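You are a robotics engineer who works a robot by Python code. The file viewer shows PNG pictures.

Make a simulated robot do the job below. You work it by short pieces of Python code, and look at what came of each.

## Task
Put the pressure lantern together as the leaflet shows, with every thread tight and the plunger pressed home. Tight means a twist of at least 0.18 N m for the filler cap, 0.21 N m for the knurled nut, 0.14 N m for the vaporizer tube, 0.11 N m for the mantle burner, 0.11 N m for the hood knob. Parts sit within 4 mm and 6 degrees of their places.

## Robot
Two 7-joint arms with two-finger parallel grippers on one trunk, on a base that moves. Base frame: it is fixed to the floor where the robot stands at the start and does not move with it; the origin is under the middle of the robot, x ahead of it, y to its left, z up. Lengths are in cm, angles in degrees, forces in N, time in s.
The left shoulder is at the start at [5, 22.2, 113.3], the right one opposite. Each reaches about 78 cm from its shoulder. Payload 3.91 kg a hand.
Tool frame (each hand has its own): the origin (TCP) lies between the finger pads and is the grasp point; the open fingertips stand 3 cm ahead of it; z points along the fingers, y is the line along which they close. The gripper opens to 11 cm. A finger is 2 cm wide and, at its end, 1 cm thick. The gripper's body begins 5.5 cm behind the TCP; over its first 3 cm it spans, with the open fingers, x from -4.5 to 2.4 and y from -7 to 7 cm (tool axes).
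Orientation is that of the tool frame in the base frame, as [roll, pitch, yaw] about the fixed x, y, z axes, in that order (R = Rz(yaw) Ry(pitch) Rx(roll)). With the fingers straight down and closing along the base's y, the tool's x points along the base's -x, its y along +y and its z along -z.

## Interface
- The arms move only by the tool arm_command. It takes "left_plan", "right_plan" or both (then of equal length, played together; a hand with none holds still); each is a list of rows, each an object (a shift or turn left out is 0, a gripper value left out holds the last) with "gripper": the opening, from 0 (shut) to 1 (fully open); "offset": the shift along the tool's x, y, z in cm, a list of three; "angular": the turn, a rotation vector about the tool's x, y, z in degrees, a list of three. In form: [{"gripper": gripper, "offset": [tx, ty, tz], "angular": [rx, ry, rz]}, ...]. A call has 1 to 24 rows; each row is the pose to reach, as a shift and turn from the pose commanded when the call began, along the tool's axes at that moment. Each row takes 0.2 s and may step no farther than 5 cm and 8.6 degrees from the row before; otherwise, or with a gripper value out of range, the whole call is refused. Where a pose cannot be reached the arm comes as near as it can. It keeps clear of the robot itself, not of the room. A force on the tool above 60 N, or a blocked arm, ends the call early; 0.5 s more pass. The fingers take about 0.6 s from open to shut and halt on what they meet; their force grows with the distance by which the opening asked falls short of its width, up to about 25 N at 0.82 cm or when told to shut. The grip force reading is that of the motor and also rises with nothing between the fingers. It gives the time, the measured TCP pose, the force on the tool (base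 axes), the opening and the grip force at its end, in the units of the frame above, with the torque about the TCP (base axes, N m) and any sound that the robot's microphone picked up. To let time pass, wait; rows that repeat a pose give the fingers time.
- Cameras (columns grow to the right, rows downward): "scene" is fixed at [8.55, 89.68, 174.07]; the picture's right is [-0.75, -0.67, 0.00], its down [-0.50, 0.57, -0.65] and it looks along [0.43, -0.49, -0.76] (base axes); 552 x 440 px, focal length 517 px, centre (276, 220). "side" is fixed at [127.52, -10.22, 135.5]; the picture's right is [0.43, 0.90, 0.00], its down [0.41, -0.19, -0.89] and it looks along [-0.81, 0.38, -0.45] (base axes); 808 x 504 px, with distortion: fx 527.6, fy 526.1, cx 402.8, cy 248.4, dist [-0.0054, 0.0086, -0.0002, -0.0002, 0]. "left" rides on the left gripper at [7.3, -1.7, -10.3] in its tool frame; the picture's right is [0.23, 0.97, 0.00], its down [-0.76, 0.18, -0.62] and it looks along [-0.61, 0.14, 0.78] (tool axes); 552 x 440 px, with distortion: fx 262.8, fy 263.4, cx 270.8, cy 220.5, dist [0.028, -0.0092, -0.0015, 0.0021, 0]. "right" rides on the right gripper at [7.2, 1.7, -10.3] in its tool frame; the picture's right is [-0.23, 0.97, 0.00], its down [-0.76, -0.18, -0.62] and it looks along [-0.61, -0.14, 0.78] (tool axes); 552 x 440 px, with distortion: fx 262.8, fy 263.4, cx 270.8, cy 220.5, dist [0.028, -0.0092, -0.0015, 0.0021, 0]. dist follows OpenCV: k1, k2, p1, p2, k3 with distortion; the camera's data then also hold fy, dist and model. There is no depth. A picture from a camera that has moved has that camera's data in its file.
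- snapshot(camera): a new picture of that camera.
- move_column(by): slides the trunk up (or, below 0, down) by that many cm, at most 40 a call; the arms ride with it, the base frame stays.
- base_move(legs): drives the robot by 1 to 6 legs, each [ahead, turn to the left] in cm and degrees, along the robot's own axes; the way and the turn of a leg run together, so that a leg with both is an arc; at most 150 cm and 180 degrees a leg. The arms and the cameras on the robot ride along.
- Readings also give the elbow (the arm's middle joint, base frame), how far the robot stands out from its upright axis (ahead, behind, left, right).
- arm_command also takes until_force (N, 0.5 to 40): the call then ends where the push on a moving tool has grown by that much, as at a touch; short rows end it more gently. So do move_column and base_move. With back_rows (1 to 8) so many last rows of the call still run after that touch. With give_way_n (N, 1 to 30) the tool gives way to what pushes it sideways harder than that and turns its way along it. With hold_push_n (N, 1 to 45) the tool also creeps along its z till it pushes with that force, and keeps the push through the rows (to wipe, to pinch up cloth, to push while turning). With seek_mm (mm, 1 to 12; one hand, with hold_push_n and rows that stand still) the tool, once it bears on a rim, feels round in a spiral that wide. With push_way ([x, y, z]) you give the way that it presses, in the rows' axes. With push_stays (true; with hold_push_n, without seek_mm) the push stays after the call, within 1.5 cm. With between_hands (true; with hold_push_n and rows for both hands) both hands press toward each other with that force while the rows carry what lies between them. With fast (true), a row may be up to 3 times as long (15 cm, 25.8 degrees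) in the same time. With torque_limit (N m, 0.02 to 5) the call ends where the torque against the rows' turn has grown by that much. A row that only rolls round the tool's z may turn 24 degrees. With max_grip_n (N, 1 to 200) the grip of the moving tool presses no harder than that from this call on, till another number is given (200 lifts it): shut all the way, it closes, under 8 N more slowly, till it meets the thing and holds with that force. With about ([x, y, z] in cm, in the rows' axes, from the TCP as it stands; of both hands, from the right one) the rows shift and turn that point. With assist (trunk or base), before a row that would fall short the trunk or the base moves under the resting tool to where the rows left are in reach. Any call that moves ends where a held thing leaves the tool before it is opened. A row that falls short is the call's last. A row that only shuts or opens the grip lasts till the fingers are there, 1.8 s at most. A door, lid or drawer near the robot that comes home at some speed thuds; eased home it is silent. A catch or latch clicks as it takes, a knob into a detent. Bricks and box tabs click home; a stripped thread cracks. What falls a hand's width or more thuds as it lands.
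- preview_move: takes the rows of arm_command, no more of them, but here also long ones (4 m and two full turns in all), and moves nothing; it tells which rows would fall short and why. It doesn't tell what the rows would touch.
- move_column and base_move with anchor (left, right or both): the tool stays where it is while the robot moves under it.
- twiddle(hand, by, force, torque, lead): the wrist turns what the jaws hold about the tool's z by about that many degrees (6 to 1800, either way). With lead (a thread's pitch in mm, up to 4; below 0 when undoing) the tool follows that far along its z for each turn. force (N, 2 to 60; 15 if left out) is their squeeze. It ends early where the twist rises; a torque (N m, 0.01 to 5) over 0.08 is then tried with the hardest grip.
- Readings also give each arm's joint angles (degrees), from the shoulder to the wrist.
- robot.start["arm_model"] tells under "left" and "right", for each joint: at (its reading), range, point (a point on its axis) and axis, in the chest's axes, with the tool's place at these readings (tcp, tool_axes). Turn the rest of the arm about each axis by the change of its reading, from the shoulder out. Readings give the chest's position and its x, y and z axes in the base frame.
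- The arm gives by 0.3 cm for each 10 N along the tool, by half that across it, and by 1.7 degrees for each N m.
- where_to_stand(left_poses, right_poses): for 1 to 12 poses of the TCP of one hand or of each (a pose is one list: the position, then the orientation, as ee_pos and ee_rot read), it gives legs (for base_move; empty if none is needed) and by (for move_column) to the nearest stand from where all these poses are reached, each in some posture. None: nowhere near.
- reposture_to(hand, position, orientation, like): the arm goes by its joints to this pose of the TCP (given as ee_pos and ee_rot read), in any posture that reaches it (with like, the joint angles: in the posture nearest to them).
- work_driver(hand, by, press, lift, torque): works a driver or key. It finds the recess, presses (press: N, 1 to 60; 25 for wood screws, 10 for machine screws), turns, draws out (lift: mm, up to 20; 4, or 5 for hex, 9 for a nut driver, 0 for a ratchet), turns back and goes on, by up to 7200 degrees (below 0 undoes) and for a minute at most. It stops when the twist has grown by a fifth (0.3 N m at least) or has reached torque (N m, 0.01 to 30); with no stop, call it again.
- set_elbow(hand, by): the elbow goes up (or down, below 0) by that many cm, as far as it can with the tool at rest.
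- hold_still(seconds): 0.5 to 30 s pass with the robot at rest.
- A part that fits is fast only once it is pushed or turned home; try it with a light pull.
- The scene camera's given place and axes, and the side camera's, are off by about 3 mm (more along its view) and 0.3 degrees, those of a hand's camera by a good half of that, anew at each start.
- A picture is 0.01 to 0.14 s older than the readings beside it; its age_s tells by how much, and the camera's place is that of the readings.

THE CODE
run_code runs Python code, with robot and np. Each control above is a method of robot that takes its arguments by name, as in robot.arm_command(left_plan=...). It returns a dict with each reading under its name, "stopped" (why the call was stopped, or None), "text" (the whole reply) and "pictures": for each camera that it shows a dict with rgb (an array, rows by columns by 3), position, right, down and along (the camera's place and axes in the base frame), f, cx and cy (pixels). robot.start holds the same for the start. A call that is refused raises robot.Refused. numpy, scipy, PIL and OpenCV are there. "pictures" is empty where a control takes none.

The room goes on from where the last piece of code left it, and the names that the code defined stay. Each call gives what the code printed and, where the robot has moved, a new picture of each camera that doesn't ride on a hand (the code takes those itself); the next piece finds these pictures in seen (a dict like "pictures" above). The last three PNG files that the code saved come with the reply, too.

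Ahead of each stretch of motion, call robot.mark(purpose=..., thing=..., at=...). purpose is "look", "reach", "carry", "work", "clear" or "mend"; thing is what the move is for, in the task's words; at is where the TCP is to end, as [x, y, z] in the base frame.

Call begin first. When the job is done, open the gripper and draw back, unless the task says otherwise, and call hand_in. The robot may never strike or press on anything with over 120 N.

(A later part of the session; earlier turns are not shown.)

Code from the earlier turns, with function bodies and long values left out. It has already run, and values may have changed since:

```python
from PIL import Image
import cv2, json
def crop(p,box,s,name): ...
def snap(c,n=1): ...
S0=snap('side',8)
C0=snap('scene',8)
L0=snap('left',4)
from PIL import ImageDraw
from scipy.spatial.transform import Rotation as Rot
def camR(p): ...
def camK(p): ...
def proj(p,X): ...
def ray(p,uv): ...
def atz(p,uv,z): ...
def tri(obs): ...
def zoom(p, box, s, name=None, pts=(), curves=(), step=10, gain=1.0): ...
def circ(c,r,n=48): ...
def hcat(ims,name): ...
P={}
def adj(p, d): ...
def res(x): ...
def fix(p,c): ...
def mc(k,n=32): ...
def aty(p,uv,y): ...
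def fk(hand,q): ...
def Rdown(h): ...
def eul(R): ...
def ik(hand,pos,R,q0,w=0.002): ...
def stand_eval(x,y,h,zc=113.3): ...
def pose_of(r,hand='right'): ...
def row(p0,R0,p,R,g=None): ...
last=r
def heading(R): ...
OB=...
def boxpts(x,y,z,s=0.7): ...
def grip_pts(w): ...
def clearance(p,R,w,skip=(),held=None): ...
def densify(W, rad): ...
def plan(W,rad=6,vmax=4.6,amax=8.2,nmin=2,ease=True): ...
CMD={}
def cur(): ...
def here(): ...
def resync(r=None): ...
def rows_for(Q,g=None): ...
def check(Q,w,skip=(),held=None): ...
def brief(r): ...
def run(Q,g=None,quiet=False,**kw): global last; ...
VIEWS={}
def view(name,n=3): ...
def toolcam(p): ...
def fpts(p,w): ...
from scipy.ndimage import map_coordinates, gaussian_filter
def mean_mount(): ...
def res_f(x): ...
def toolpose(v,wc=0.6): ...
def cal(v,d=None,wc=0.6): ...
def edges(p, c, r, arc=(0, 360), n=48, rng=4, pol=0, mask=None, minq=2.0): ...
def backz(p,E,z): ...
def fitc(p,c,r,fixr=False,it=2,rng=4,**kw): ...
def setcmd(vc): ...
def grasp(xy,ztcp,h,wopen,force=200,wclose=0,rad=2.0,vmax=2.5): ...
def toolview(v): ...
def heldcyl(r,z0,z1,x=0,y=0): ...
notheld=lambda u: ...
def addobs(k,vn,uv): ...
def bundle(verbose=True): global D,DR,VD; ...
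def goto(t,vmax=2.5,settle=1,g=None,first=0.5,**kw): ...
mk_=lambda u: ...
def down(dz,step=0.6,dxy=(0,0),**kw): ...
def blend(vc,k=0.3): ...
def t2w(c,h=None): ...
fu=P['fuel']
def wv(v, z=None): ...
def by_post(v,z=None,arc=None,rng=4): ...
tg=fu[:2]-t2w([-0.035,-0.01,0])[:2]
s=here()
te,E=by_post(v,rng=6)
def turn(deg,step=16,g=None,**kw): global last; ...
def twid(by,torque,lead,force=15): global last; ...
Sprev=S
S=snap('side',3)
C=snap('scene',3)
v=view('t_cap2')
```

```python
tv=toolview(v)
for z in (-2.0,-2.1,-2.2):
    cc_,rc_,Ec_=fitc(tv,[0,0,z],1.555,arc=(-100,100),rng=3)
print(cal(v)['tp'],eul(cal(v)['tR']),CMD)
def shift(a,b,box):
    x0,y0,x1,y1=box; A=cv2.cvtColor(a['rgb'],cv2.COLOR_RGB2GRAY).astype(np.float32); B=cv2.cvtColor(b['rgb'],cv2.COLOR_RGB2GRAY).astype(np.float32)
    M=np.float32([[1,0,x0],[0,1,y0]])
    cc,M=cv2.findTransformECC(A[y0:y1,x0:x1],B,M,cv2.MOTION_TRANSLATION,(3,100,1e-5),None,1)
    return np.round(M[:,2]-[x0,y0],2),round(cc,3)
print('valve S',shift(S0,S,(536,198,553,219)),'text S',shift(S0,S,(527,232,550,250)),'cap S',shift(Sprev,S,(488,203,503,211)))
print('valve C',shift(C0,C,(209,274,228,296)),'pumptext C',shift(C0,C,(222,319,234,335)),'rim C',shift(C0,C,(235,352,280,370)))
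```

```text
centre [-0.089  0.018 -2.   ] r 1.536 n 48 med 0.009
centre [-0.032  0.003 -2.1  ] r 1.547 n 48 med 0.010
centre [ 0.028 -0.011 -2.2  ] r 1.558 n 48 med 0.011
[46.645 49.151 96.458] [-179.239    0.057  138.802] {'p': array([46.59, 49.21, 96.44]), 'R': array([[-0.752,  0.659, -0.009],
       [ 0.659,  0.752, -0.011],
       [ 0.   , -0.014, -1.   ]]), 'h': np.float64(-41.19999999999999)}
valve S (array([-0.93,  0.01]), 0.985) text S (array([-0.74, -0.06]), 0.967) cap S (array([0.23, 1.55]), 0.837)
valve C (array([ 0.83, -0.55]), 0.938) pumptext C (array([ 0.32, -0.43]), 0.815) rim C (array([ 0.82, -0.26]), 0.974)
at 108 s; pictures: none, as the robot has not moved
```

```python
def unwind(j7=-158,w=None,xy=None,z=None,step=22,wclose=0,force=15,close=True):
    s=here(); dh=last['right_joint angles'][6]-j7
    t=s.copy()
    if xy is not None: t[:2]=xy[:2]
    if z is not None: t[2]=z
    hs=[s[3]+min(6,dh/2)]; N=int(np.ceil((dh-6)/step)); hs+=list(np.linspace(hs[0],s[3]+dh,N+1)[1:])
    Q=[[*t[:3],h] for h in hs]; g=[w]*len(Q)
    if last['right_gripper_width']<w-0.3: Q=[list(s)]+Q; g=[w]+g
    if close: Q+=[Q[-1],Q[-1]]; g+=[w,wclose]
    return run(np.array(Q),g=g,max_grip_n=force)
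vc=cal(v); CMD['p']=vc['tp'].copy(); CMD['R']=vc['tR'].copy()
cw=vc['tp']+vc['tR']@Rdown(0).T@np.array([0,0,-2.5]); print(cw)
r=unwind(-158,w=4.0,xy=cw,z=96.5,force=15)
r=turn(320,step=20,hold_push_n=8,torque_limit=0.1)
```

```text
[46.625 49.124 93.958]
t 110.8 pos [46.45, 49.1, 96.51] rot [179.6, 0.0, -86.1] F [-1.0, 1.1, 0.3] T [0.0, 0.06, 0.03] w 2.99 gf 13.7 
   q [78.5, 41.4, -81.9, 97.2, -98.2, 91.3, -157.2] elbow [57.83, 22.64, 114.94] chest [8.88, 16.78, 119.46] stopped None
   > right joints allow a turn about the tool's z of: [330.0, -10.0]
t 113.4 pos [46.73, 49.19, 96.13] rot [-179.8, -0.3, 89.6] F [-1.3, -0.7, -0.5] T [-0.04, -0.03, -0.03] w 3.0 gf 13.7 
   q [70.3, 40.0, -71.5, 97.1, -104.3, 96.9, 26.0] elbow [57.63, 22.59, 111.75] chest [8.9, 16.76, 119.44] stopped stopped in row 11 (right hand): the torque grew by the amount asked; the commanded pose is now the measured one
   > right joints allow a turn about the tool's z of: [150.0, -200.0]
   > stopped in row 11 (right hand): the torque grew by the amount asked; the commanded pose is now the measured one
   turned 184.4
at 113 s; pictures: scene, side
```

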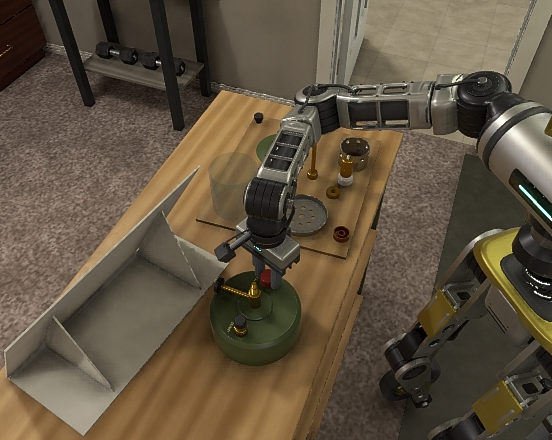

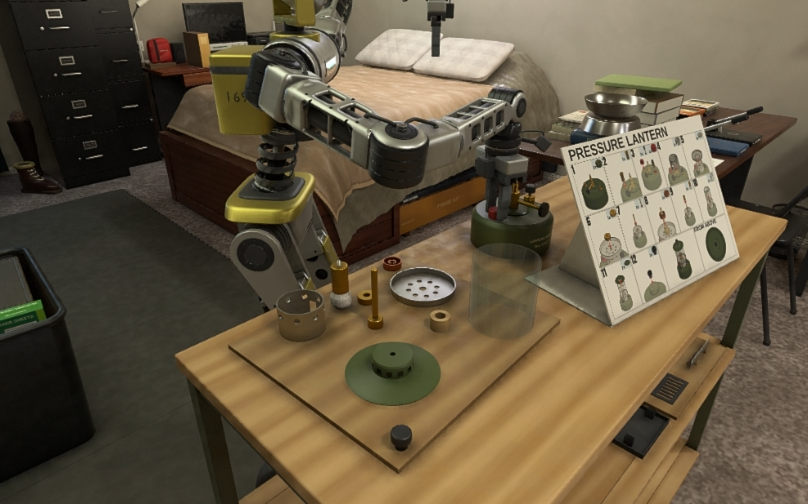

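```python
S=snap('side',3); C=snap('scene',3); v=view('t_cap3'); tv=toolview(v)
def fount_shift(S=None,C=None):
    S=S or snap('side',2); C=C or snap('scene',2); out=[]
    for nm,a,b,box in [('valveS',S0,S,(536,198,553,219)),('textS',S0,S,(527,232,550,250)),('valveC',C0,C,(209,274,228,296)),('pumptextC',C0,C,(222,319,234,335)),('rimC',C0,C,(235,352,280,370))]:
        try: out.append((nm,*shift(a,b,box)))
        except Exception as e: out.append((nm,None))
    print(out)
fount_shift(S,C)
hcat([zoom(tv,(200,60,360,240),4,gain=1.3),zoom(fix(S,'S'),(470,175,560,255),9,gain=1.3,pts=[fu,P['valve'],P['tip']])],'a.png')
for z in (-1.7,-1.9,-2.1):
    cc_,rc_,Ec_=fitc(tv,[0,0,z],1.555,arc=(-60,60),rng=4,fixr=True)
```

```text
[('valveS', array([-0.69,  0.04]), 0.984), ('textS', array([-0.54,  0.02]), 0.974), ('valveC', array([ 0.77, -0.39]), 0.935), ('pumptextC', array([ 0.32, -0.43]), 0.817), ('rimC', array([ 0.48, -0.39]), 0.972)]
centre [-0.105  0.    -1.7  ] r 1.555 n 48 med 0.010
centre [ 0.041 -0.027 -1.9  ] r 1.555 n 48 med 0.007
centre [ 0.188 -0.052 -2.1  ] r 1.555 n 48 med 0.007
at 113 s; pictures: a.png
```

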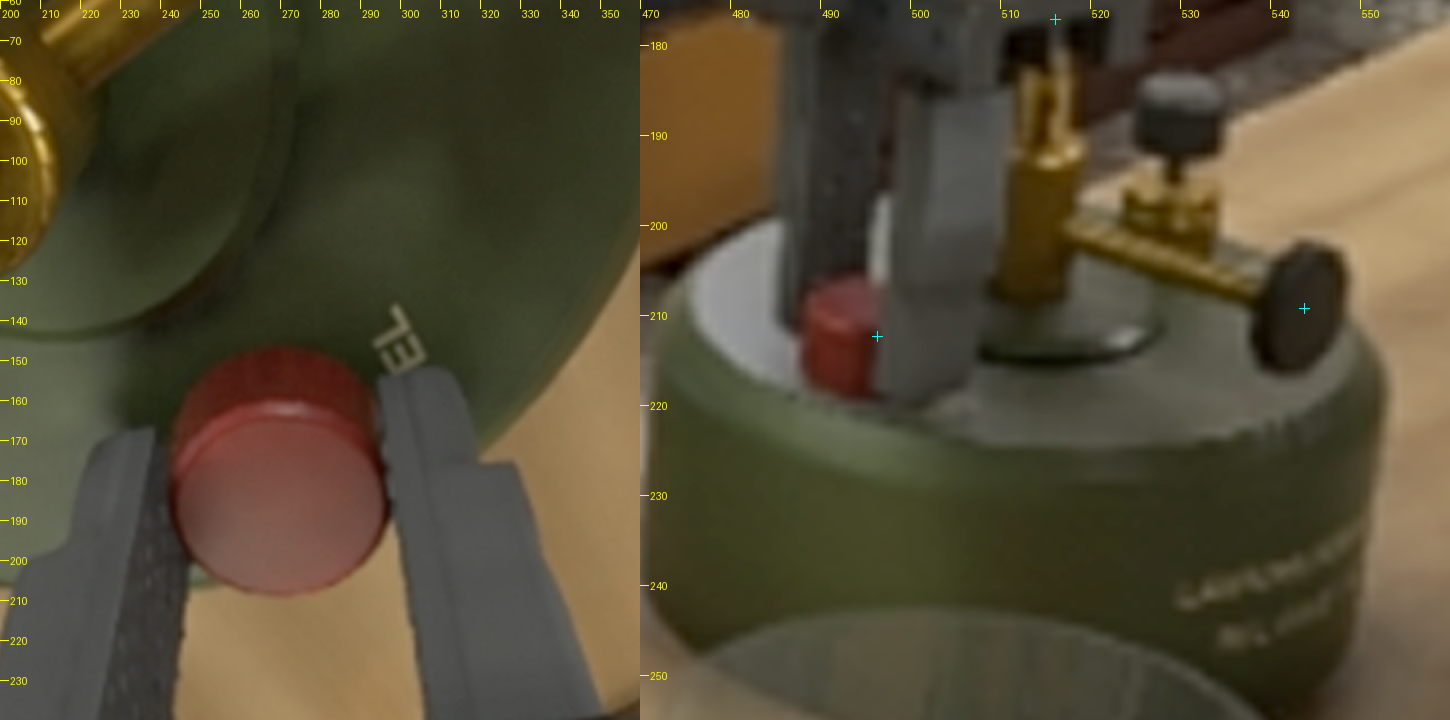

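```python
r=turn(69,step=3,g=0,max_grip_n=200,hold_push_n=6,torque_limit=0.24)
fount_shift()
```

```text
t 115.0 pos [46.72, 49.21, 96.1] rot [180.0, -0.6, 81.5] F [-0.5, 1.3, 0.0] T [-0.07, 0.1, -0.11] w 2.96 gf 24.1 
   q [69.8, 40.0, -70.9, 97.4, -104.9, 97.0, 34.1] elbow [56.99, 22.25, 111.61] chest [8.89, 16.76, 119.44] stopped stopped in row 4 (right hand): the torque grew by the amount asked; the commanded pose is now the measured one
   > right joints allow a turn about the tool's z of: [140.0, -200.0]
   > stopped in row 4 (right hand): the torque grew by the amount asked; the commanded pose is now the measured one
   turned 8.1
[('valveS', array([-0.71,  0.05]), 0.984), ('textS', array([-0.53,  0.03]), 0.972), ('valveC', array([ 0.78, -0.37]), 0.936), ('pumptextC', array([ 0.33, -0.42]), 0.815), ('rimC', array([ 0.52, -0.38]), 0.971)]
at 115 s; pictures: scene, side
```

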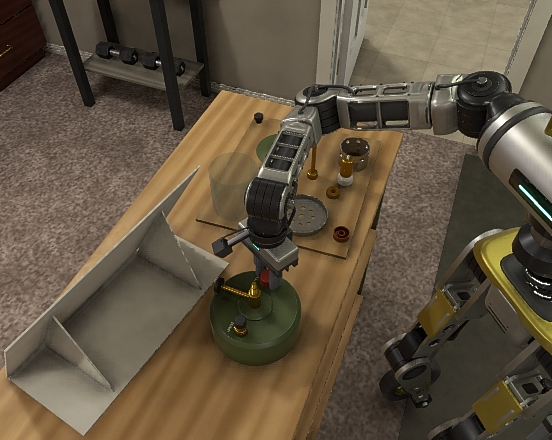

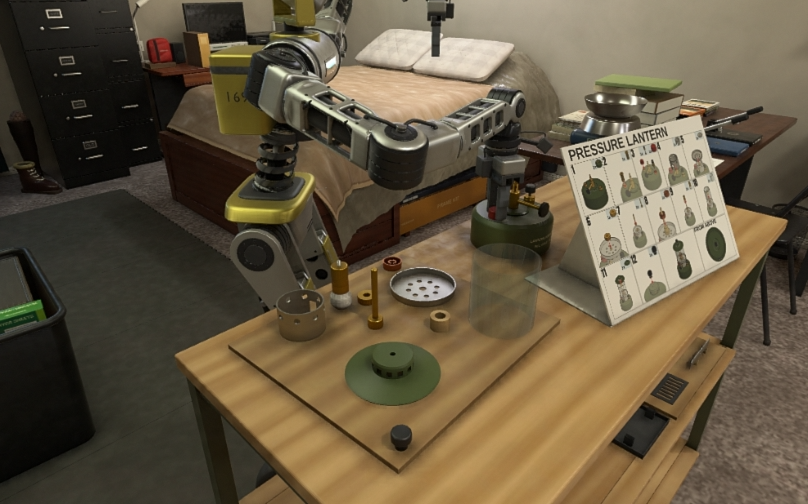

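```python
def lean(deg,limit=0.4,hold=3,n=3,**kw):
    global last
    h0=CMD['h']; q0=last['right_joint angles'][6]
    rows=[{'angular':[0,0,deg*(i+1)/n]} for i in range(n)]; rows+=[rows[-1]]*hold
    r=robot.arm_command(right_plan=rows,torque_limit=limit,**kw); last=r
    CMD['h']=h0-(r['right_joint angles'][6]-q0); resync(r); brief(r); return r
r=lean(2.0,limit=0.45)
```

```text
t 116.7 pos [46.72, 49.22, 96.1] rot [-180.0, -0.7, 79.8] F [-0.4, -0.1, -0.2] T [-0.01, -0.03, 0.13] w 2.96 gf 24.1 
   q [69.7, 39.9, -70.8, 97.4, -105.0, 97.1, 35.7] elbow [57.11, 22.12, 111.69] chest [8.89, 16.76, 119.46] stopped None
   > right joints allow a turn about the tool's z of: [140.0, -210.0]
at 117 s; pictures: scene, side
```

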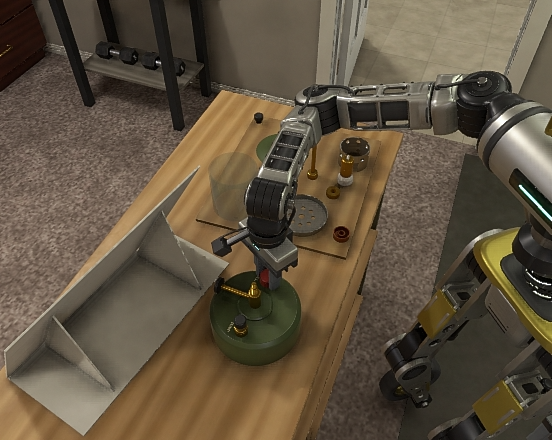

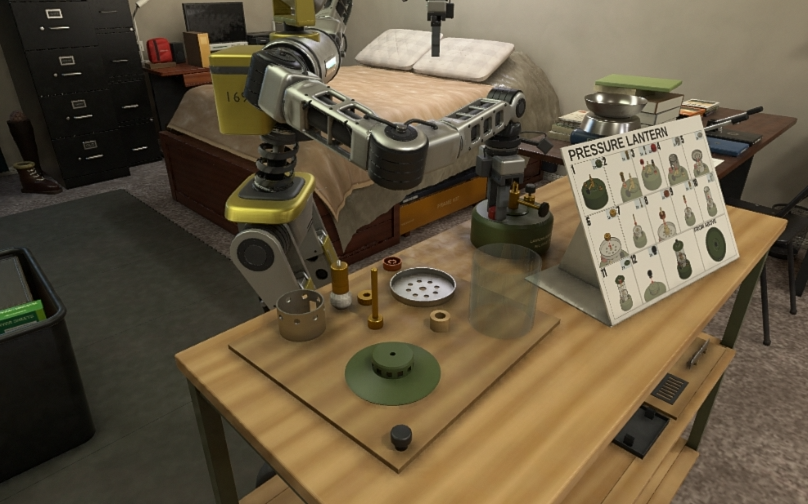

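```python
r=lean(1.2,limit=0.25)
fount_shift()
```

```text
t 118.4 pos [46.72, 49.21, 96.1] rot [-180.0, -0.7, 79.0] F [0.6, -0.2, -0.1] T [0.02, -0.11, 0.16] w 2.96 gf 24.3 
   q [69.7, 39.9, -70.7, 97.4, -105.1, 97.1, 36.7] elbow [57.11, 22.12, 111.69] chest [8.89, 16.76, 119.46] stopped None
   > right joints allow a turn about the tool's z of: [140.0, -210.0]
[('valveS', array([-0.67,  0.04]), 0.983), ('textS', array([-0.57,  0.01]), 0.972), ('valveC', array([ 0.77, -0.41]), 0.935), ('pumptextC', array([ 0.34, -0.43]), 0.819), ('rimC', array([ 0.53, -0.42]), 0.97)]
at 118 s; pictures: scene, side
```

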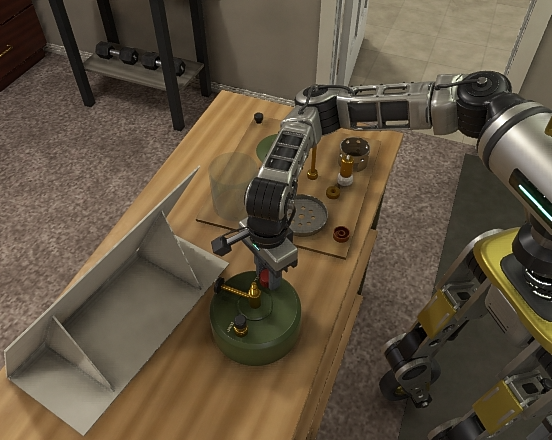

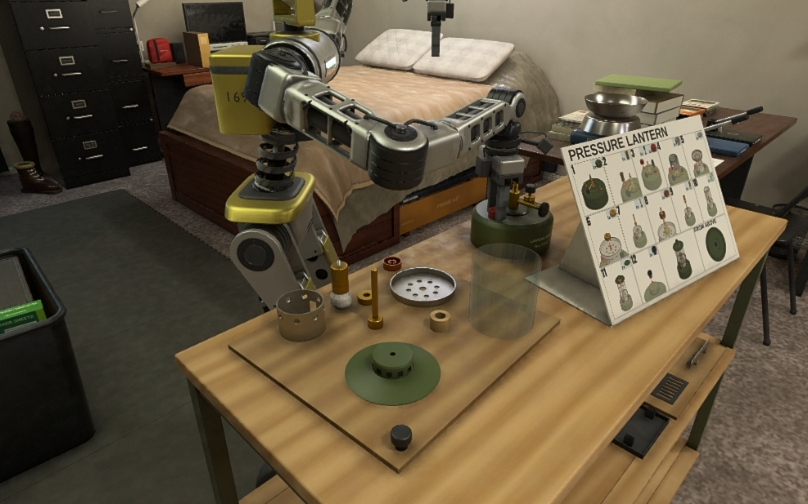

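```python
r=lean(7,limit=0.14,n=7,hold=2)
fount_shift()
```

```text
t 121.5 pos [46.71, 49.17, 96.1] rot [179.9, -0.6, 72.1] F [0.2, 0.7, 0.0] T [0.03, 0.06, 0.1] w 3.04 gf 24.6 
   q [69.3, 39.8, -70.2, 97.5, -105.4, 97.5, 43.6] elbow [56.92, 22.37, 111.67] chest [8.9, 16.76, 119.46] stopped None
   > right joints allow a turn about the tool's z of: [130.0, -210.0]
[('valveS', array([-0.69,  0.05]), 0.983), ('textS', array([-0.55,  0.  ]), 0.97), ('valveC', array([ 0.57, -0.44]), 0.941), ('pumptextC', array([ 0.35, -0.47]), 0.839), ('rimC', array([ 0.53, -0.4 ]), 0.971)]
at 122 s; pictures: scene, side
```

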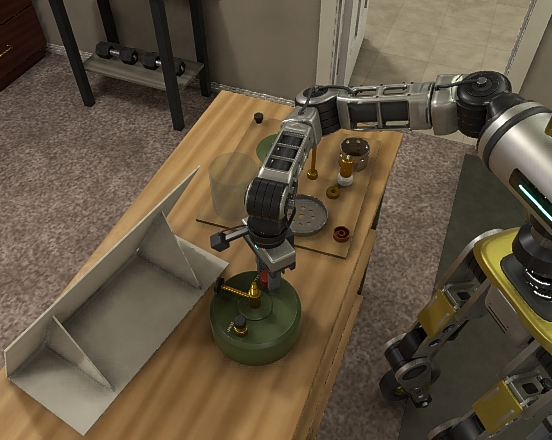

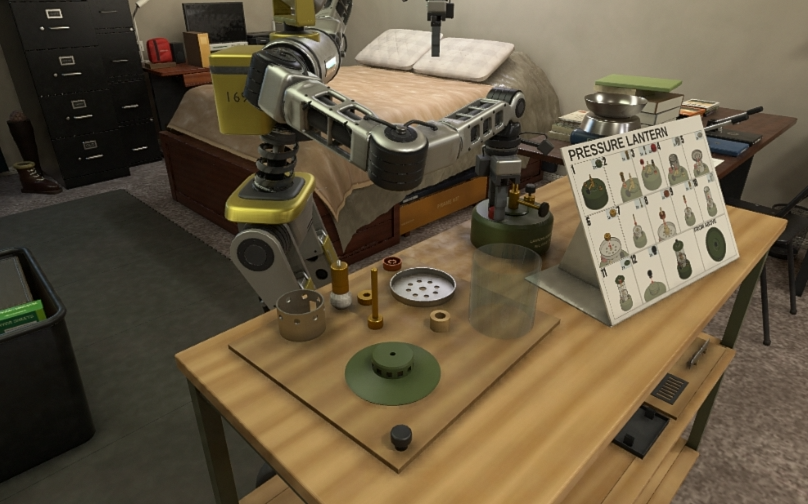

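```python
v4=view('t_cap4',8)
def unwrap(v,r,z0,z1,a0=100,a1=260,c=(0,0)):
    tv=toolview(v); a=np.radians(np.arange(a0,a1,0.25)); z=np.linspace(z1,z0,60)
    X=np.stack([c[0]+r*np.cos(a)[None,:]+0*z[:,None],c[1]+r*np.sin(a)[None,:]+0*z[:,None],0*a[None,:]+z[:,None]],-1)
    u=proj(tv,X).astype(np.float32); return cv2.remap(v['rgb'],u[...,0],u[...,1],cv2.INTER_CUBIC)
ims=[]
import matplotlib; matplotlib.use('Agg'); import matplotlib.pyplot as plt
fig,ax=plt.subplots(3,1,figsize=(14,9))
for i,k in enumerate(('t_cap3','t_cap4')):
    U_=unwrap(VIEWS[k],1.54,-3.3,-2.1).astype(float)[...,0]; U_=U_-gaussian_filter(U_,(0,25)); ax[i].imshow(U_,extent=(100,260,0,1),aspect='auto',cmap='gray'); ax[2].plot(np.arange(100,260,.25),U_[10:50].mean(0),label=k)
ax[2].legend(); ax[2].set_xlim(100,260); plt.savefig('b.png')
hcat([zoom(VIEWS[k],(230,130,310,220),10,gain=1.8) for k in('t_cap3','t_cap4')],'a.png')
```

```text
Traceback (most recent call last):
  File "code50", line 8, in <module>
    import matplotlib; matplotlib.use('Agg'); import matplotlib.pyplot as plt
    ^^^^^^^^^^^^^^^^^
ModuleNotFoundError: No module named 'matplotlib'
at 122 s; pictures: none, as the robot has not moved
```

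```python
def vcat(ims,name):
    W=max(i.width for i in ims);H=sum(i.height for i in ims); o=Image.new('RGB',(W,H));y=0
    for i in ims: o.paste(i,(0,y)); y+=i.height
    o.save(name); return o
def knurl(k,r,z0,z1,ch=0):
    U_=unwrap(VIEWS[k],r,z0,z1).astype(float)[...,ch]; U_=U_-gaussian_filter(U_,(0,25)); return U_
ims=[];pr=[]
for k in ('t_cap3','t_cap4'):
    U_=knurl(k,1.54,-3.3,-2.1); pr.append(U_[10:50].mean(0))
    ims.append(Image.fromarray(np.clip(128+U_*25,0,255).astype(np.uint8)).resize((1280,160)).convert('RGB'))
vcat(ims,'b.png')
a=np.radians(np.arange(100,260,.25))
for p_ in pr:
    f=[(abs((p_*np.hanning(len(a))*np.exp(-1j*n_*a)).sum()),n_,np.degrees(np.angle((p_*np.hanning(len(a))*np.exp(-1j*n_*a)).sum()))/n_) for n_ in range(12,80)]
    print(sorted(f)[-3:])
hcat([zoom(VIEWS[k],(230,130,310,220),10,gain=1.8) for k in('t_cap3','t_cap4')],'a.png')
```

```text
[(np.float64(212.5469773574646), 21, np.float64(7.37139544059424)), (np.float64(214.52647223132107), 19, np.float64(7.726618189892578)), (np.float64(225.0142143306208), 20, np.float64(-1.4796703968812412))]
[(np.float64(181.07815914753022), 20, np.float64(7.123121569608822)), (np.float64(186.5992534812021), 18, np.float64(9.060313086621877)), (np.float64(191.98291780795176), 19, np.float64(-1.4115526644365657))]
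at 122 s; pictures: b.png, a.png
```

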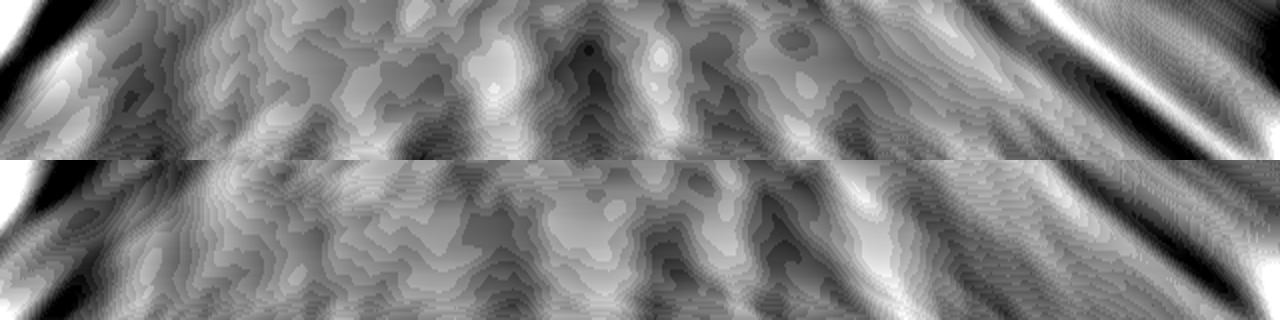

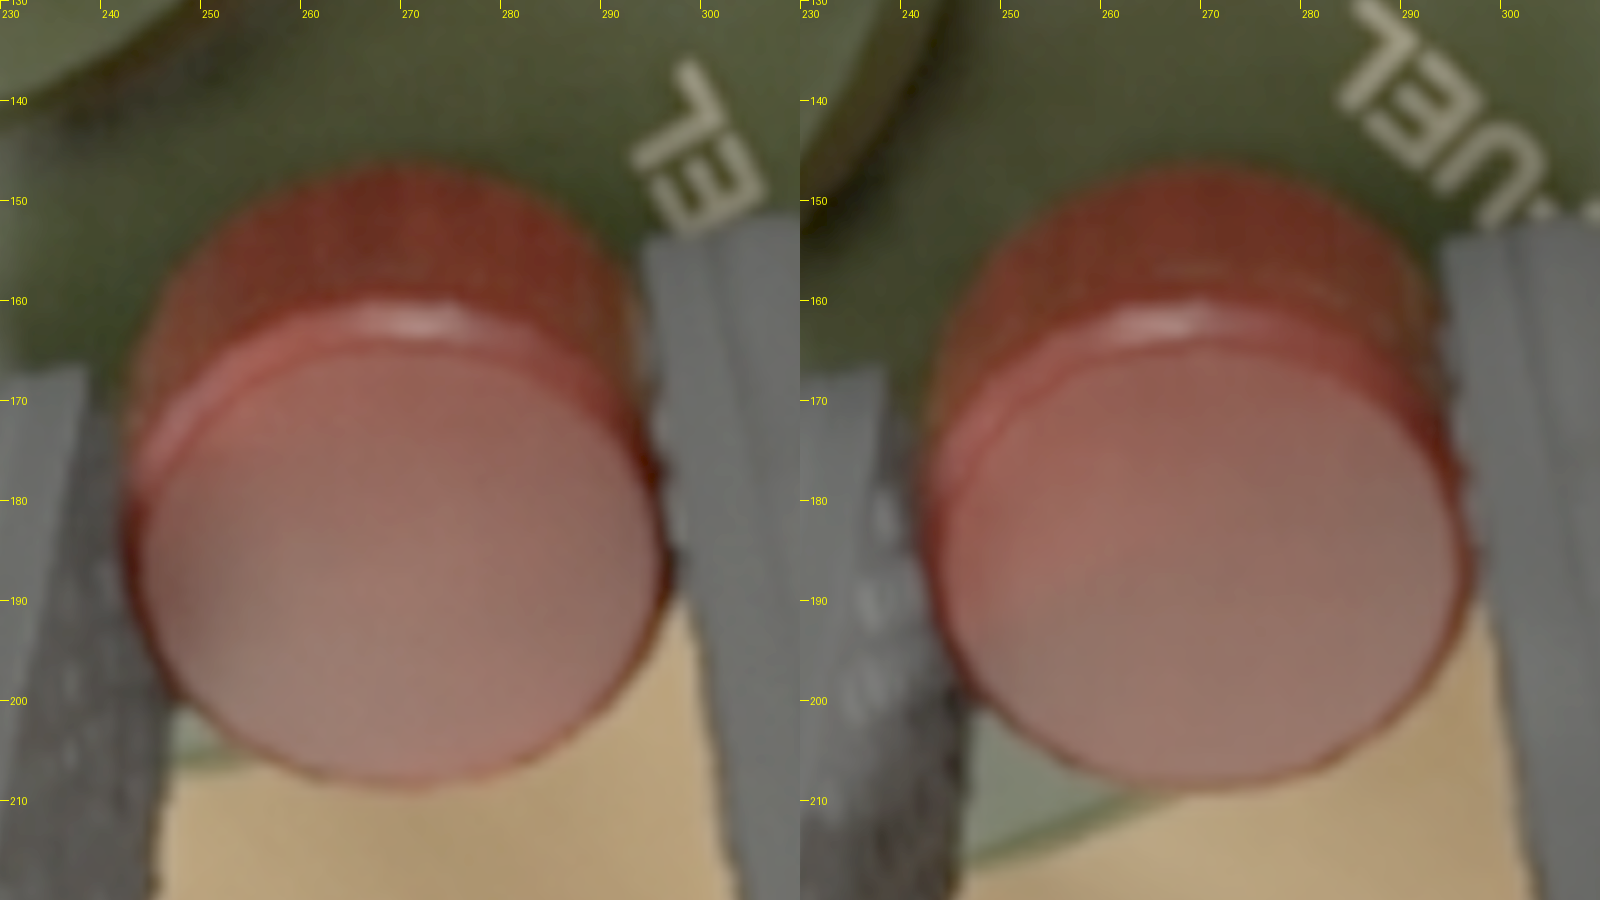

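```python
r=turn(28,step=4,hold_push_n=5,torque_limit=0.2)
fount_shift()
v5=view('t_cap5',8)
ims=[]
for k in ('t_cap3','t_cap4','t_cap5'):
    U_=knurl(k,1.54,-3.3,-2.1)
    ims.append(Image.fromarray(np.clip(128+U_*25,0,255).astype(np.uint8)).resize((1280,160)).convert('RGB'))
vcat(ims,'b.png')
```

```text
t 123.3 pos [46.62, 49.22, 95.82] rot [-179.9, -0.7, 52.2] F [-0.6, -0.2, 0.2] T [0.0, 0.0, -0.16] w 2.97 gf 24.0 
   q [68.1, 39.4, -68.8, 97.4, -106.5, 98.3, 63.2] elbow [57.11, 22.6, 110.91] chest [8.89, 16.76, 119.45] stopped stopped in row 7 (right hand): the torque grew by the amount asked; the commanded pose is now the measured one
   > right joints allow a turn about the tool's z of: [110.0, -230.0]
   > stopped in row 7 (right hand): the torque grew by the amount asked; the commanded pose is now the measured one
   turned 19.9
[('valveS', array([-0.89,  0.11]), 0.985), ('textS', array([-0.67, -0.03]), 0.961), ('valveC', array([ 0.68, -0.59]), 0.943), ('pumptextC', array([ 0.26, -0.6 ]), 0.846), ('rimC', array([ 0.63, -0.39]), 0.972)]
at 123 s; pictures: scene, side, b.png
```

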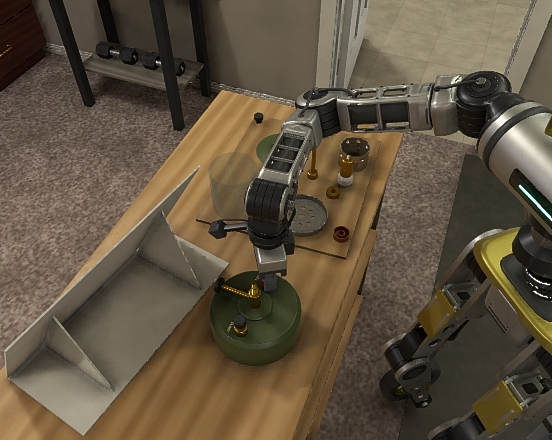

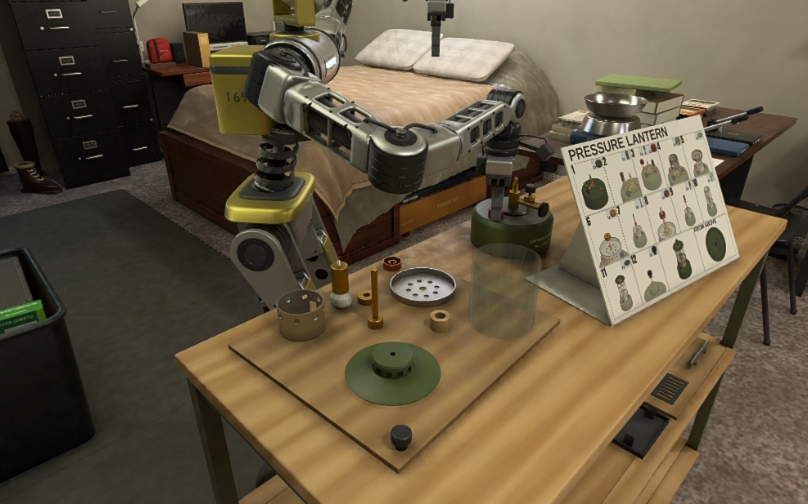

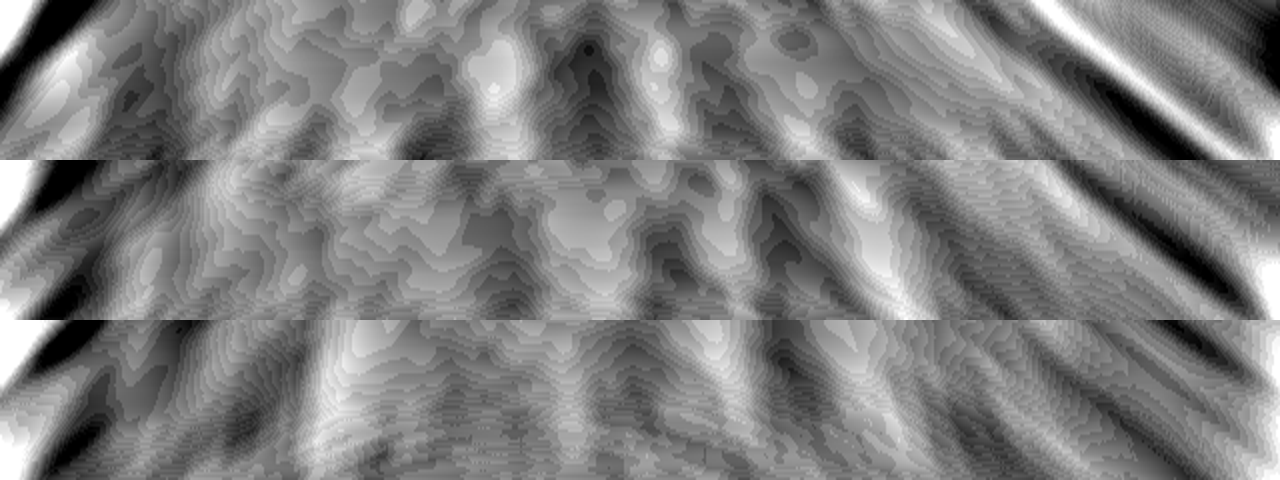

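```python
def unwrapw(p,c,r,z0,z1,a0,a1,s=6,gain=1.5):
    a=np.radians(np.arange(a0,a1,1/s)); z=np.arange(z1,z0,-np.radians(1/s)*r)
    X=np.stack([c[0]+r*np.cos(a)[None,:]+0*z[:,None],c[1]+r*np.sin(a)[None,:]+0*z[:,None],0*a[None,:]+z[:,None]],-1)
    u=proj(p,X).astype(np.float32); im=cv2.remap(p['rgb'],u[...,0],u[...,1],cv2.INTER_CUBIC)
    im=Image.fromarray((255*(im/255.)**(1/gain)).astype(np.uint8)); d=ImageDraw.Draw(im)
    for t in range(int(np.ceil(a0/10)*10),int(a1),10): d.line([((t-a0)*s,0),((t-a0)*s,8)],fill=(255,255,0)); d.text(((t-a0)*s+2,8),str(t),fill=(255,255,0))
    for zz in np.arange(np.ceil(z0),z1): y=(z1-zz)/(np.radians(1/s)*r); d.line([(0,y),(8,y)],fill=(255,255,0)); d.text((10,y-5),str(zz),fill=(255,255,0))
    return im
def calv(k):
    c=cal(VIEWS[k])
    if k in VD:
        d=VD[k]; Rr=Rot.from_rotvec(np.radians(d[3:])).as_matrix()
        c['position']=c['tp']+d[:3]+Rr@(c['position']-c['tp']); c['right'],c['down'],c['along']=camR(c)@Rr.T
    return c
C=snap('scene',6); co=P['collar']
ims=[unwrapw(calv('h_plunger'),co,3.72,85.3,91.2,80,170),unwrapw(calv('s0'),co,3.72,85.3,91.2,80,170),unwrapw(fix(C,'C'),co,3.72,85.3,91.2,80,170)]
ims2=[unwrapw(fix(S0,'S'),co,3.47,85.3,91.2,80,170),unwrapw(fix(L0,'L'),co,3.72,85.3,91.2,80,170),unwrapw(fix(C0,'C'),co,3.72,85.3,91.2,80,170)]
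vcat([hcat(ims,'a.png'),hcat(ims2,'a.png')],'a.png')
d=P['fuel']-P['pump']; print('valve dir by necks',np.degrees(np.arctan2(d[1],d[0]))+90)
c=calv('h_fuel')
for z in (94.5,94.7,94.9):
    a_=atz(c,(331,70.3),z); b_=atz(c,(398,102),z); print(z,a_,b_,np.degrees(np.arctan2(*(b_-a_)[1::-1])),np.degrees(np.arctan2(*(b_-P['shoulder'])[1::-1])))
```

```text
valve dir by necks 18.47164767705226
94.5 [46.414 55.357 94.5  ] [51.276 57.03  94.5  ] 18.981873673021887 18.63358062573164
94.7 [46.362 55.357 94.7  ] [51.173 57.011 94.7  ] 18.981873673021905 18.767187751809825
94.9 [46.31  55.356 94.9  ] [51.07  56.993 94.9  ] 18.981873673021877 18.905007822930767
at 123 s; pictures: a.png
```

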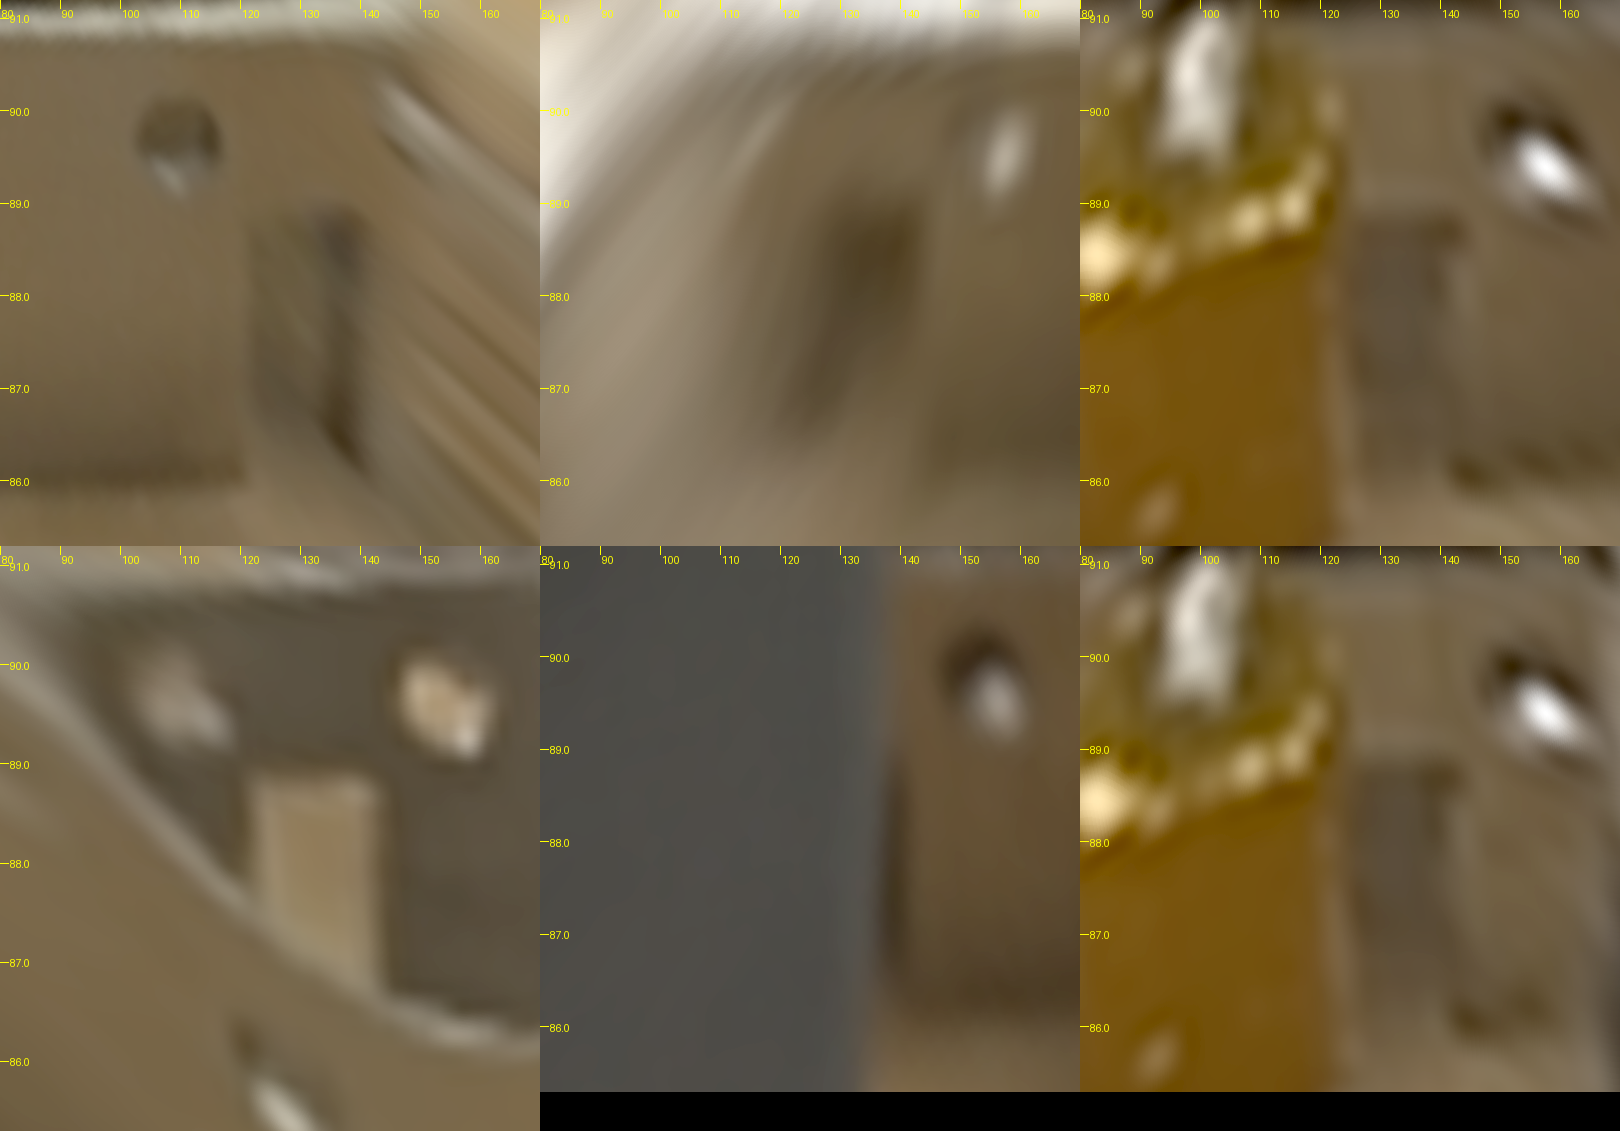

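```python
ZB=85.9
vc=cal(v5); CMD['p']=vc['tp'].copy(); CMD['R']=vc['tR'].copy()
OB['fuel']=(46.62,49.2,1.56,94.35); s=here(); print(s)
HP=-92.8
Q=plan([s,[s[0],s[1],105.5,s[3]],[56,30,106,-112],[co[0]+.5,co[1]+2,105,HP],[co[0],co[1],101,HP],[co[0],co[1],97,HP]],rad=[4,10,3,2]); Q=np.vstack([Q,Q[-1]])
g=np.interp(np.arange(len(Q)),[0,3,9,30],[3.7,3.7,9.0,9.0])
cs=[clearance(q[:3],Rdown(q[3]),gi,('fuel','fount')) for q,gi in zip(Q,g)]; print(cs)
c_,pv=check(Q[4:],9.0)
if min(c[0] for c in cs)>0.9 and pv.startswith('every'):
    robot.mark(purpose='clear',thing='filler cap',at=[s[0],s[1],104])
    r=robot.arm_command(right_plan=[{'gripper':3.7/11}]); last=r
    robot.mark(purpose='reach',thing='collar',at=[co[0],co[1],92.3])
    r=run(Q,g=g)
    v=view('h_collar'); vc=cal(v); print(vc['tp'],eul(vc['tR']),CMD['p'])
    zoom(vc,(0,0,552,300),3,'b.png',gain=1.3,step=50,curves=[circ(co,3.72),circ(co,3.45)],pts=[P['burner'],P['nut']])
    S=snap('side',3); C=snap('scene',3); fount_shift(S,C); zoom(fix(S,'S'),(470,170,560,255),10,'a.png',gain=1.3)
```

```text
[  46.596   49.151   95.821 -127.8  ]
[(1.83, 'post'), (2.24, 'post'), (5.23, 'post'), (5.71, 'leaflet'), (5.44, 'leaflet'), (7.36, 'leaflet'), (8.45, 'globe'), (9.39, 'globe'), (7.22, 'vap'), (6.35, 'vap'), (6.55, 'vap'), (7.54, 'burnerstud'), (6.51, 'burner'), (4.99, 'collar'), (3.45, 'collar'), (3.45, 'collar')]
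rows 12 min clearance (3.45, 'collar') at [ 57.902   5.306  97.    -92.8  ] | every row is in reach
t 127.3 pos [57.94, 5.38, 97.01] rot [180.0, -0.1, 87.1] F [-0.1, 0.2, 0.4] T [0.01, -0.02, -0.02] w 8.99 gf 0.0 
   q [84.7, 136.0, -96.0, 131.4, -93.5, 80.2, -30.0] elbow [40.83, -17.4, 120.96] chest [8.96, 16.79, 119.43] stopped None
   > right joints allow a turn about the tool's z of: [200.0, -140.0]
[57.954  5.398 96.985] [179.999  -0.035  87.128] [57.902  5.306 97.   ]
[('valveS', array([-0.65, -0.31]), 0.989), ('textS', array([-0.69, -0.52]), 0.932), ('valveC', array([0.44, 0.37]), 0.937), ('pumptextC', array([0.1 , 1.04]), 0.864), ('rimC', array([0.79, 1.21]), 0.962)]
at 127 s; pictures: scene, side, b.png, a.png
```

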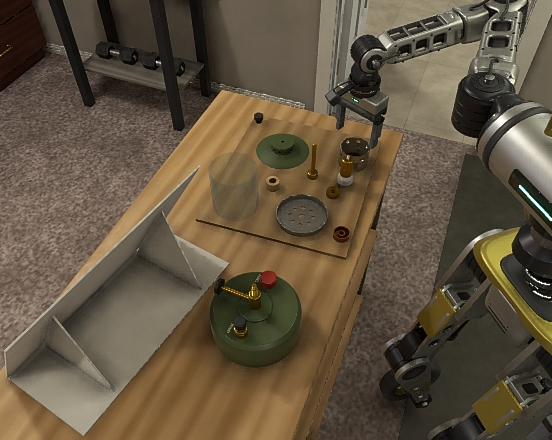

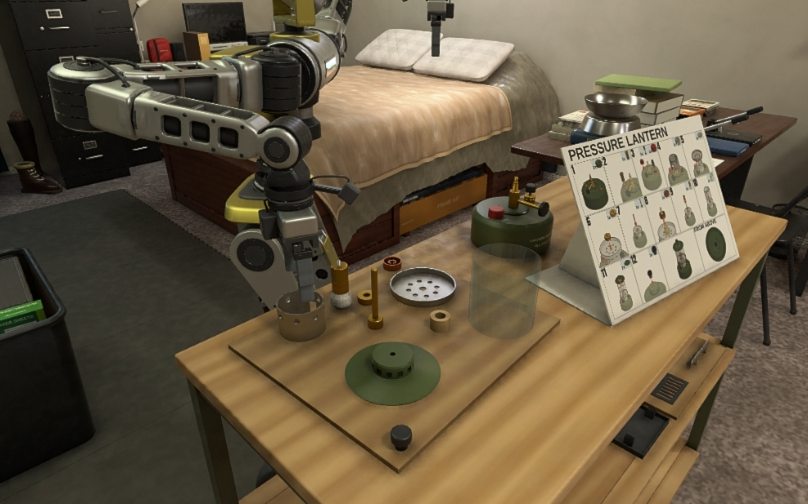

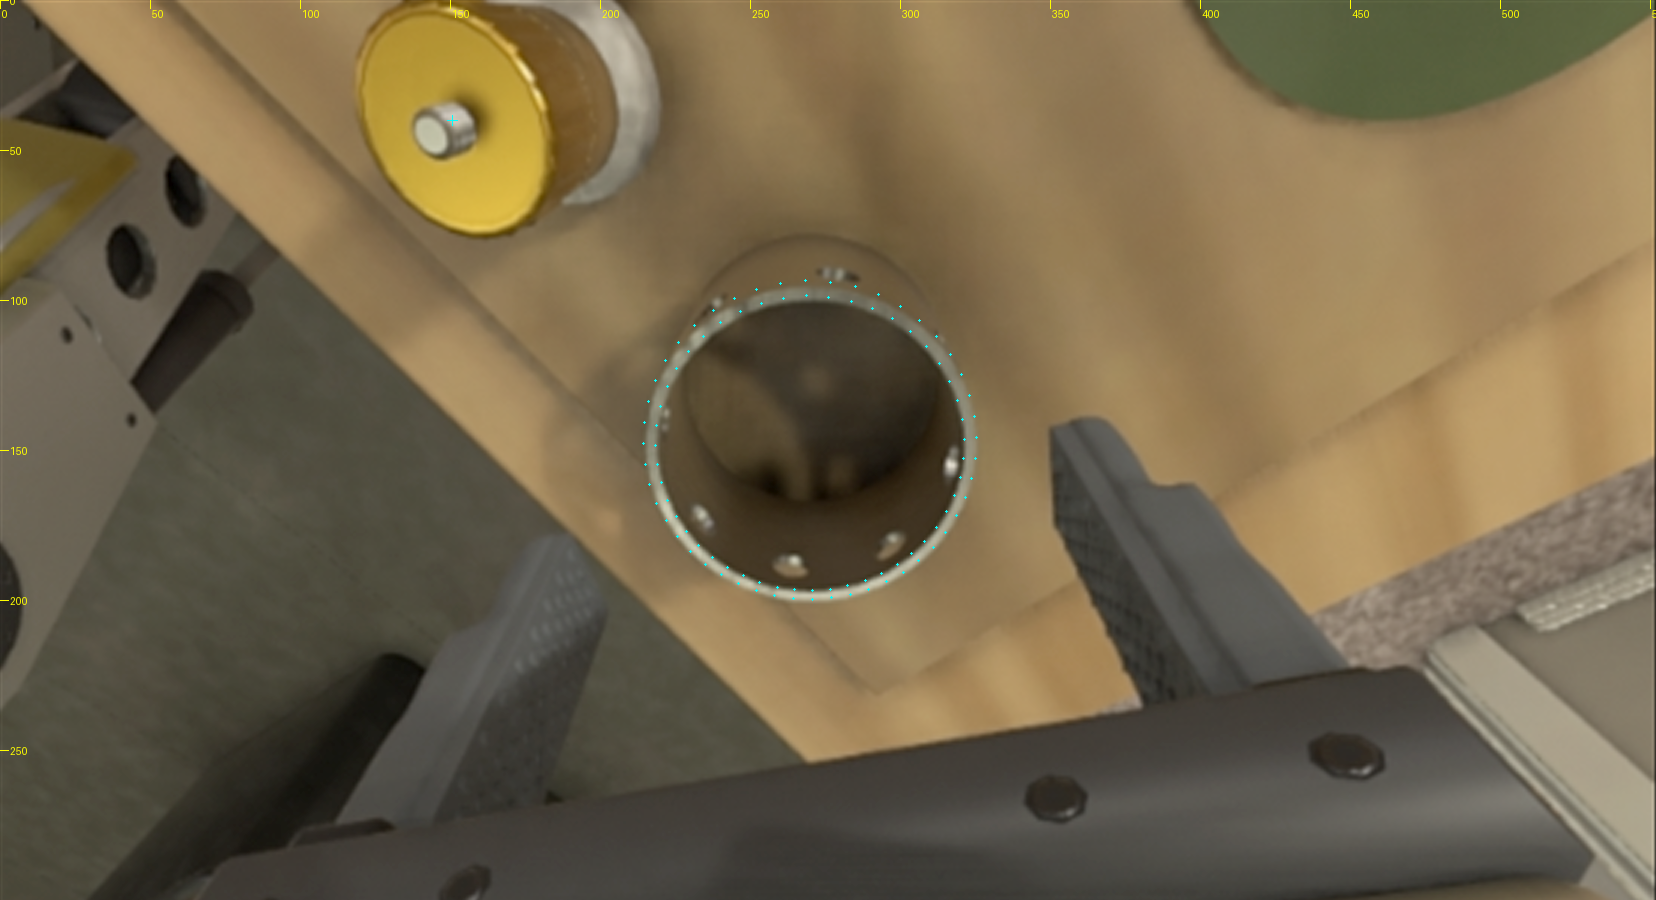

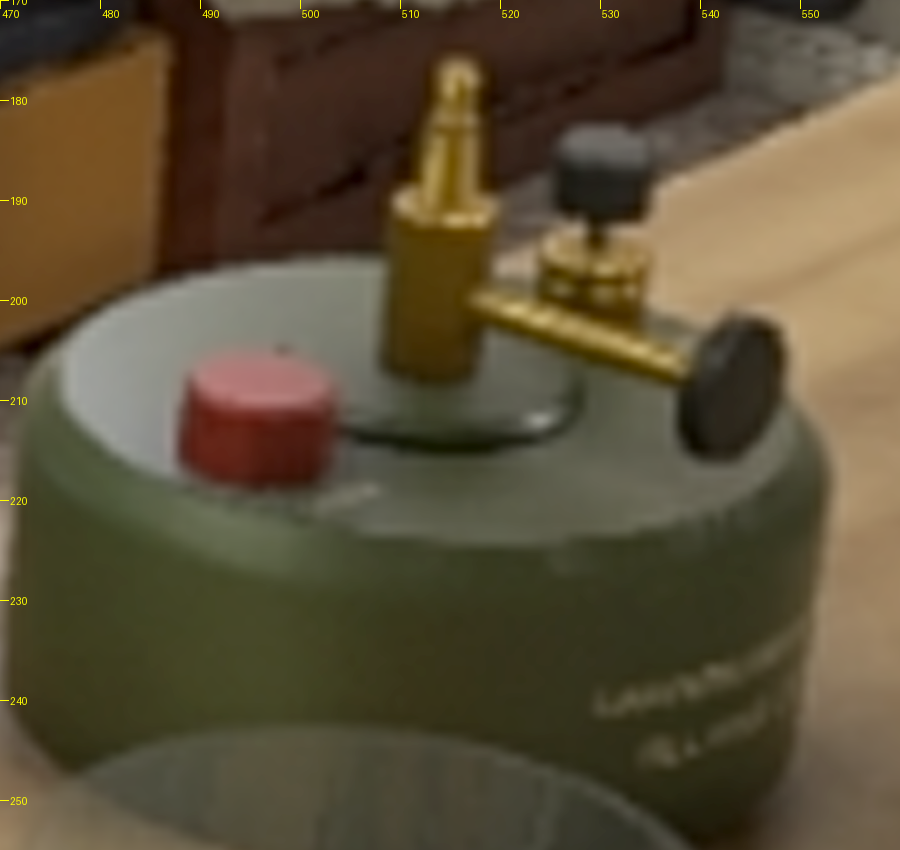

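```python
tv=toolview(v)
ci,ri,Ei=fitc(tv,[0.1,0,90.8-97.0],3.45,rng=3,pol=1)
addobs('collar','h_collar',proj(tv,ci))
blend(vc,0.4); tgt=vc['tp']+vc['tR']@Rdown(0).T@ci; print(tgt)
r=grasp(tgt,92.3,HP,9.0,force=20)
v=view('g_collar'); vc=cal(v); tv=toolview(v); blend(vc,0.4); print(vc['tp'],eul(vc['tR']))
ci,ri,Ei=fitc(tv,[0,0,90.8-92.3],3.45,rng=4,pol=1,arc=(100,260))
zoom(tv,(170,80,370,270),6,'a.png',gain=1.4,pts=list(Ei),curves=[circ([*ci[:2],-6.4],3.72)])
unwrapw(tv,ci,3.72,-6.8,-1.2,100,260).save('b.png')
```

```text
centre [ 0.162 -0.045 -6.2  ] r 3.438 n 48 med 0.006
[57.901  5.242 90.784]
t 129.3 pos [57.93, 5.26, 92.2] rot [179.9, 0.0, 87.1] F [0.0, 0.0, 0.4] T [-0.03, 0.04, -0.02] w 7.21 gf 19.5 
   q [84.9, 133.7, -106.6, 129.4, -100.4, 72.1, -28.6] elbow [41.99, -16.96, 120.21] chest [8.97, 16.77, 119.17] stopped None
   > right joints allow a turn about the tool's z of: [210.0, -140.0]
[57.901  5.221 92.201] [179.916  -0.01   87.106]
centre [ 0.036 -0.01  -1.5  ] r 3.455 n 46 med 0.007
at 129 s; pictures: scene, side, a.png, b.png
```

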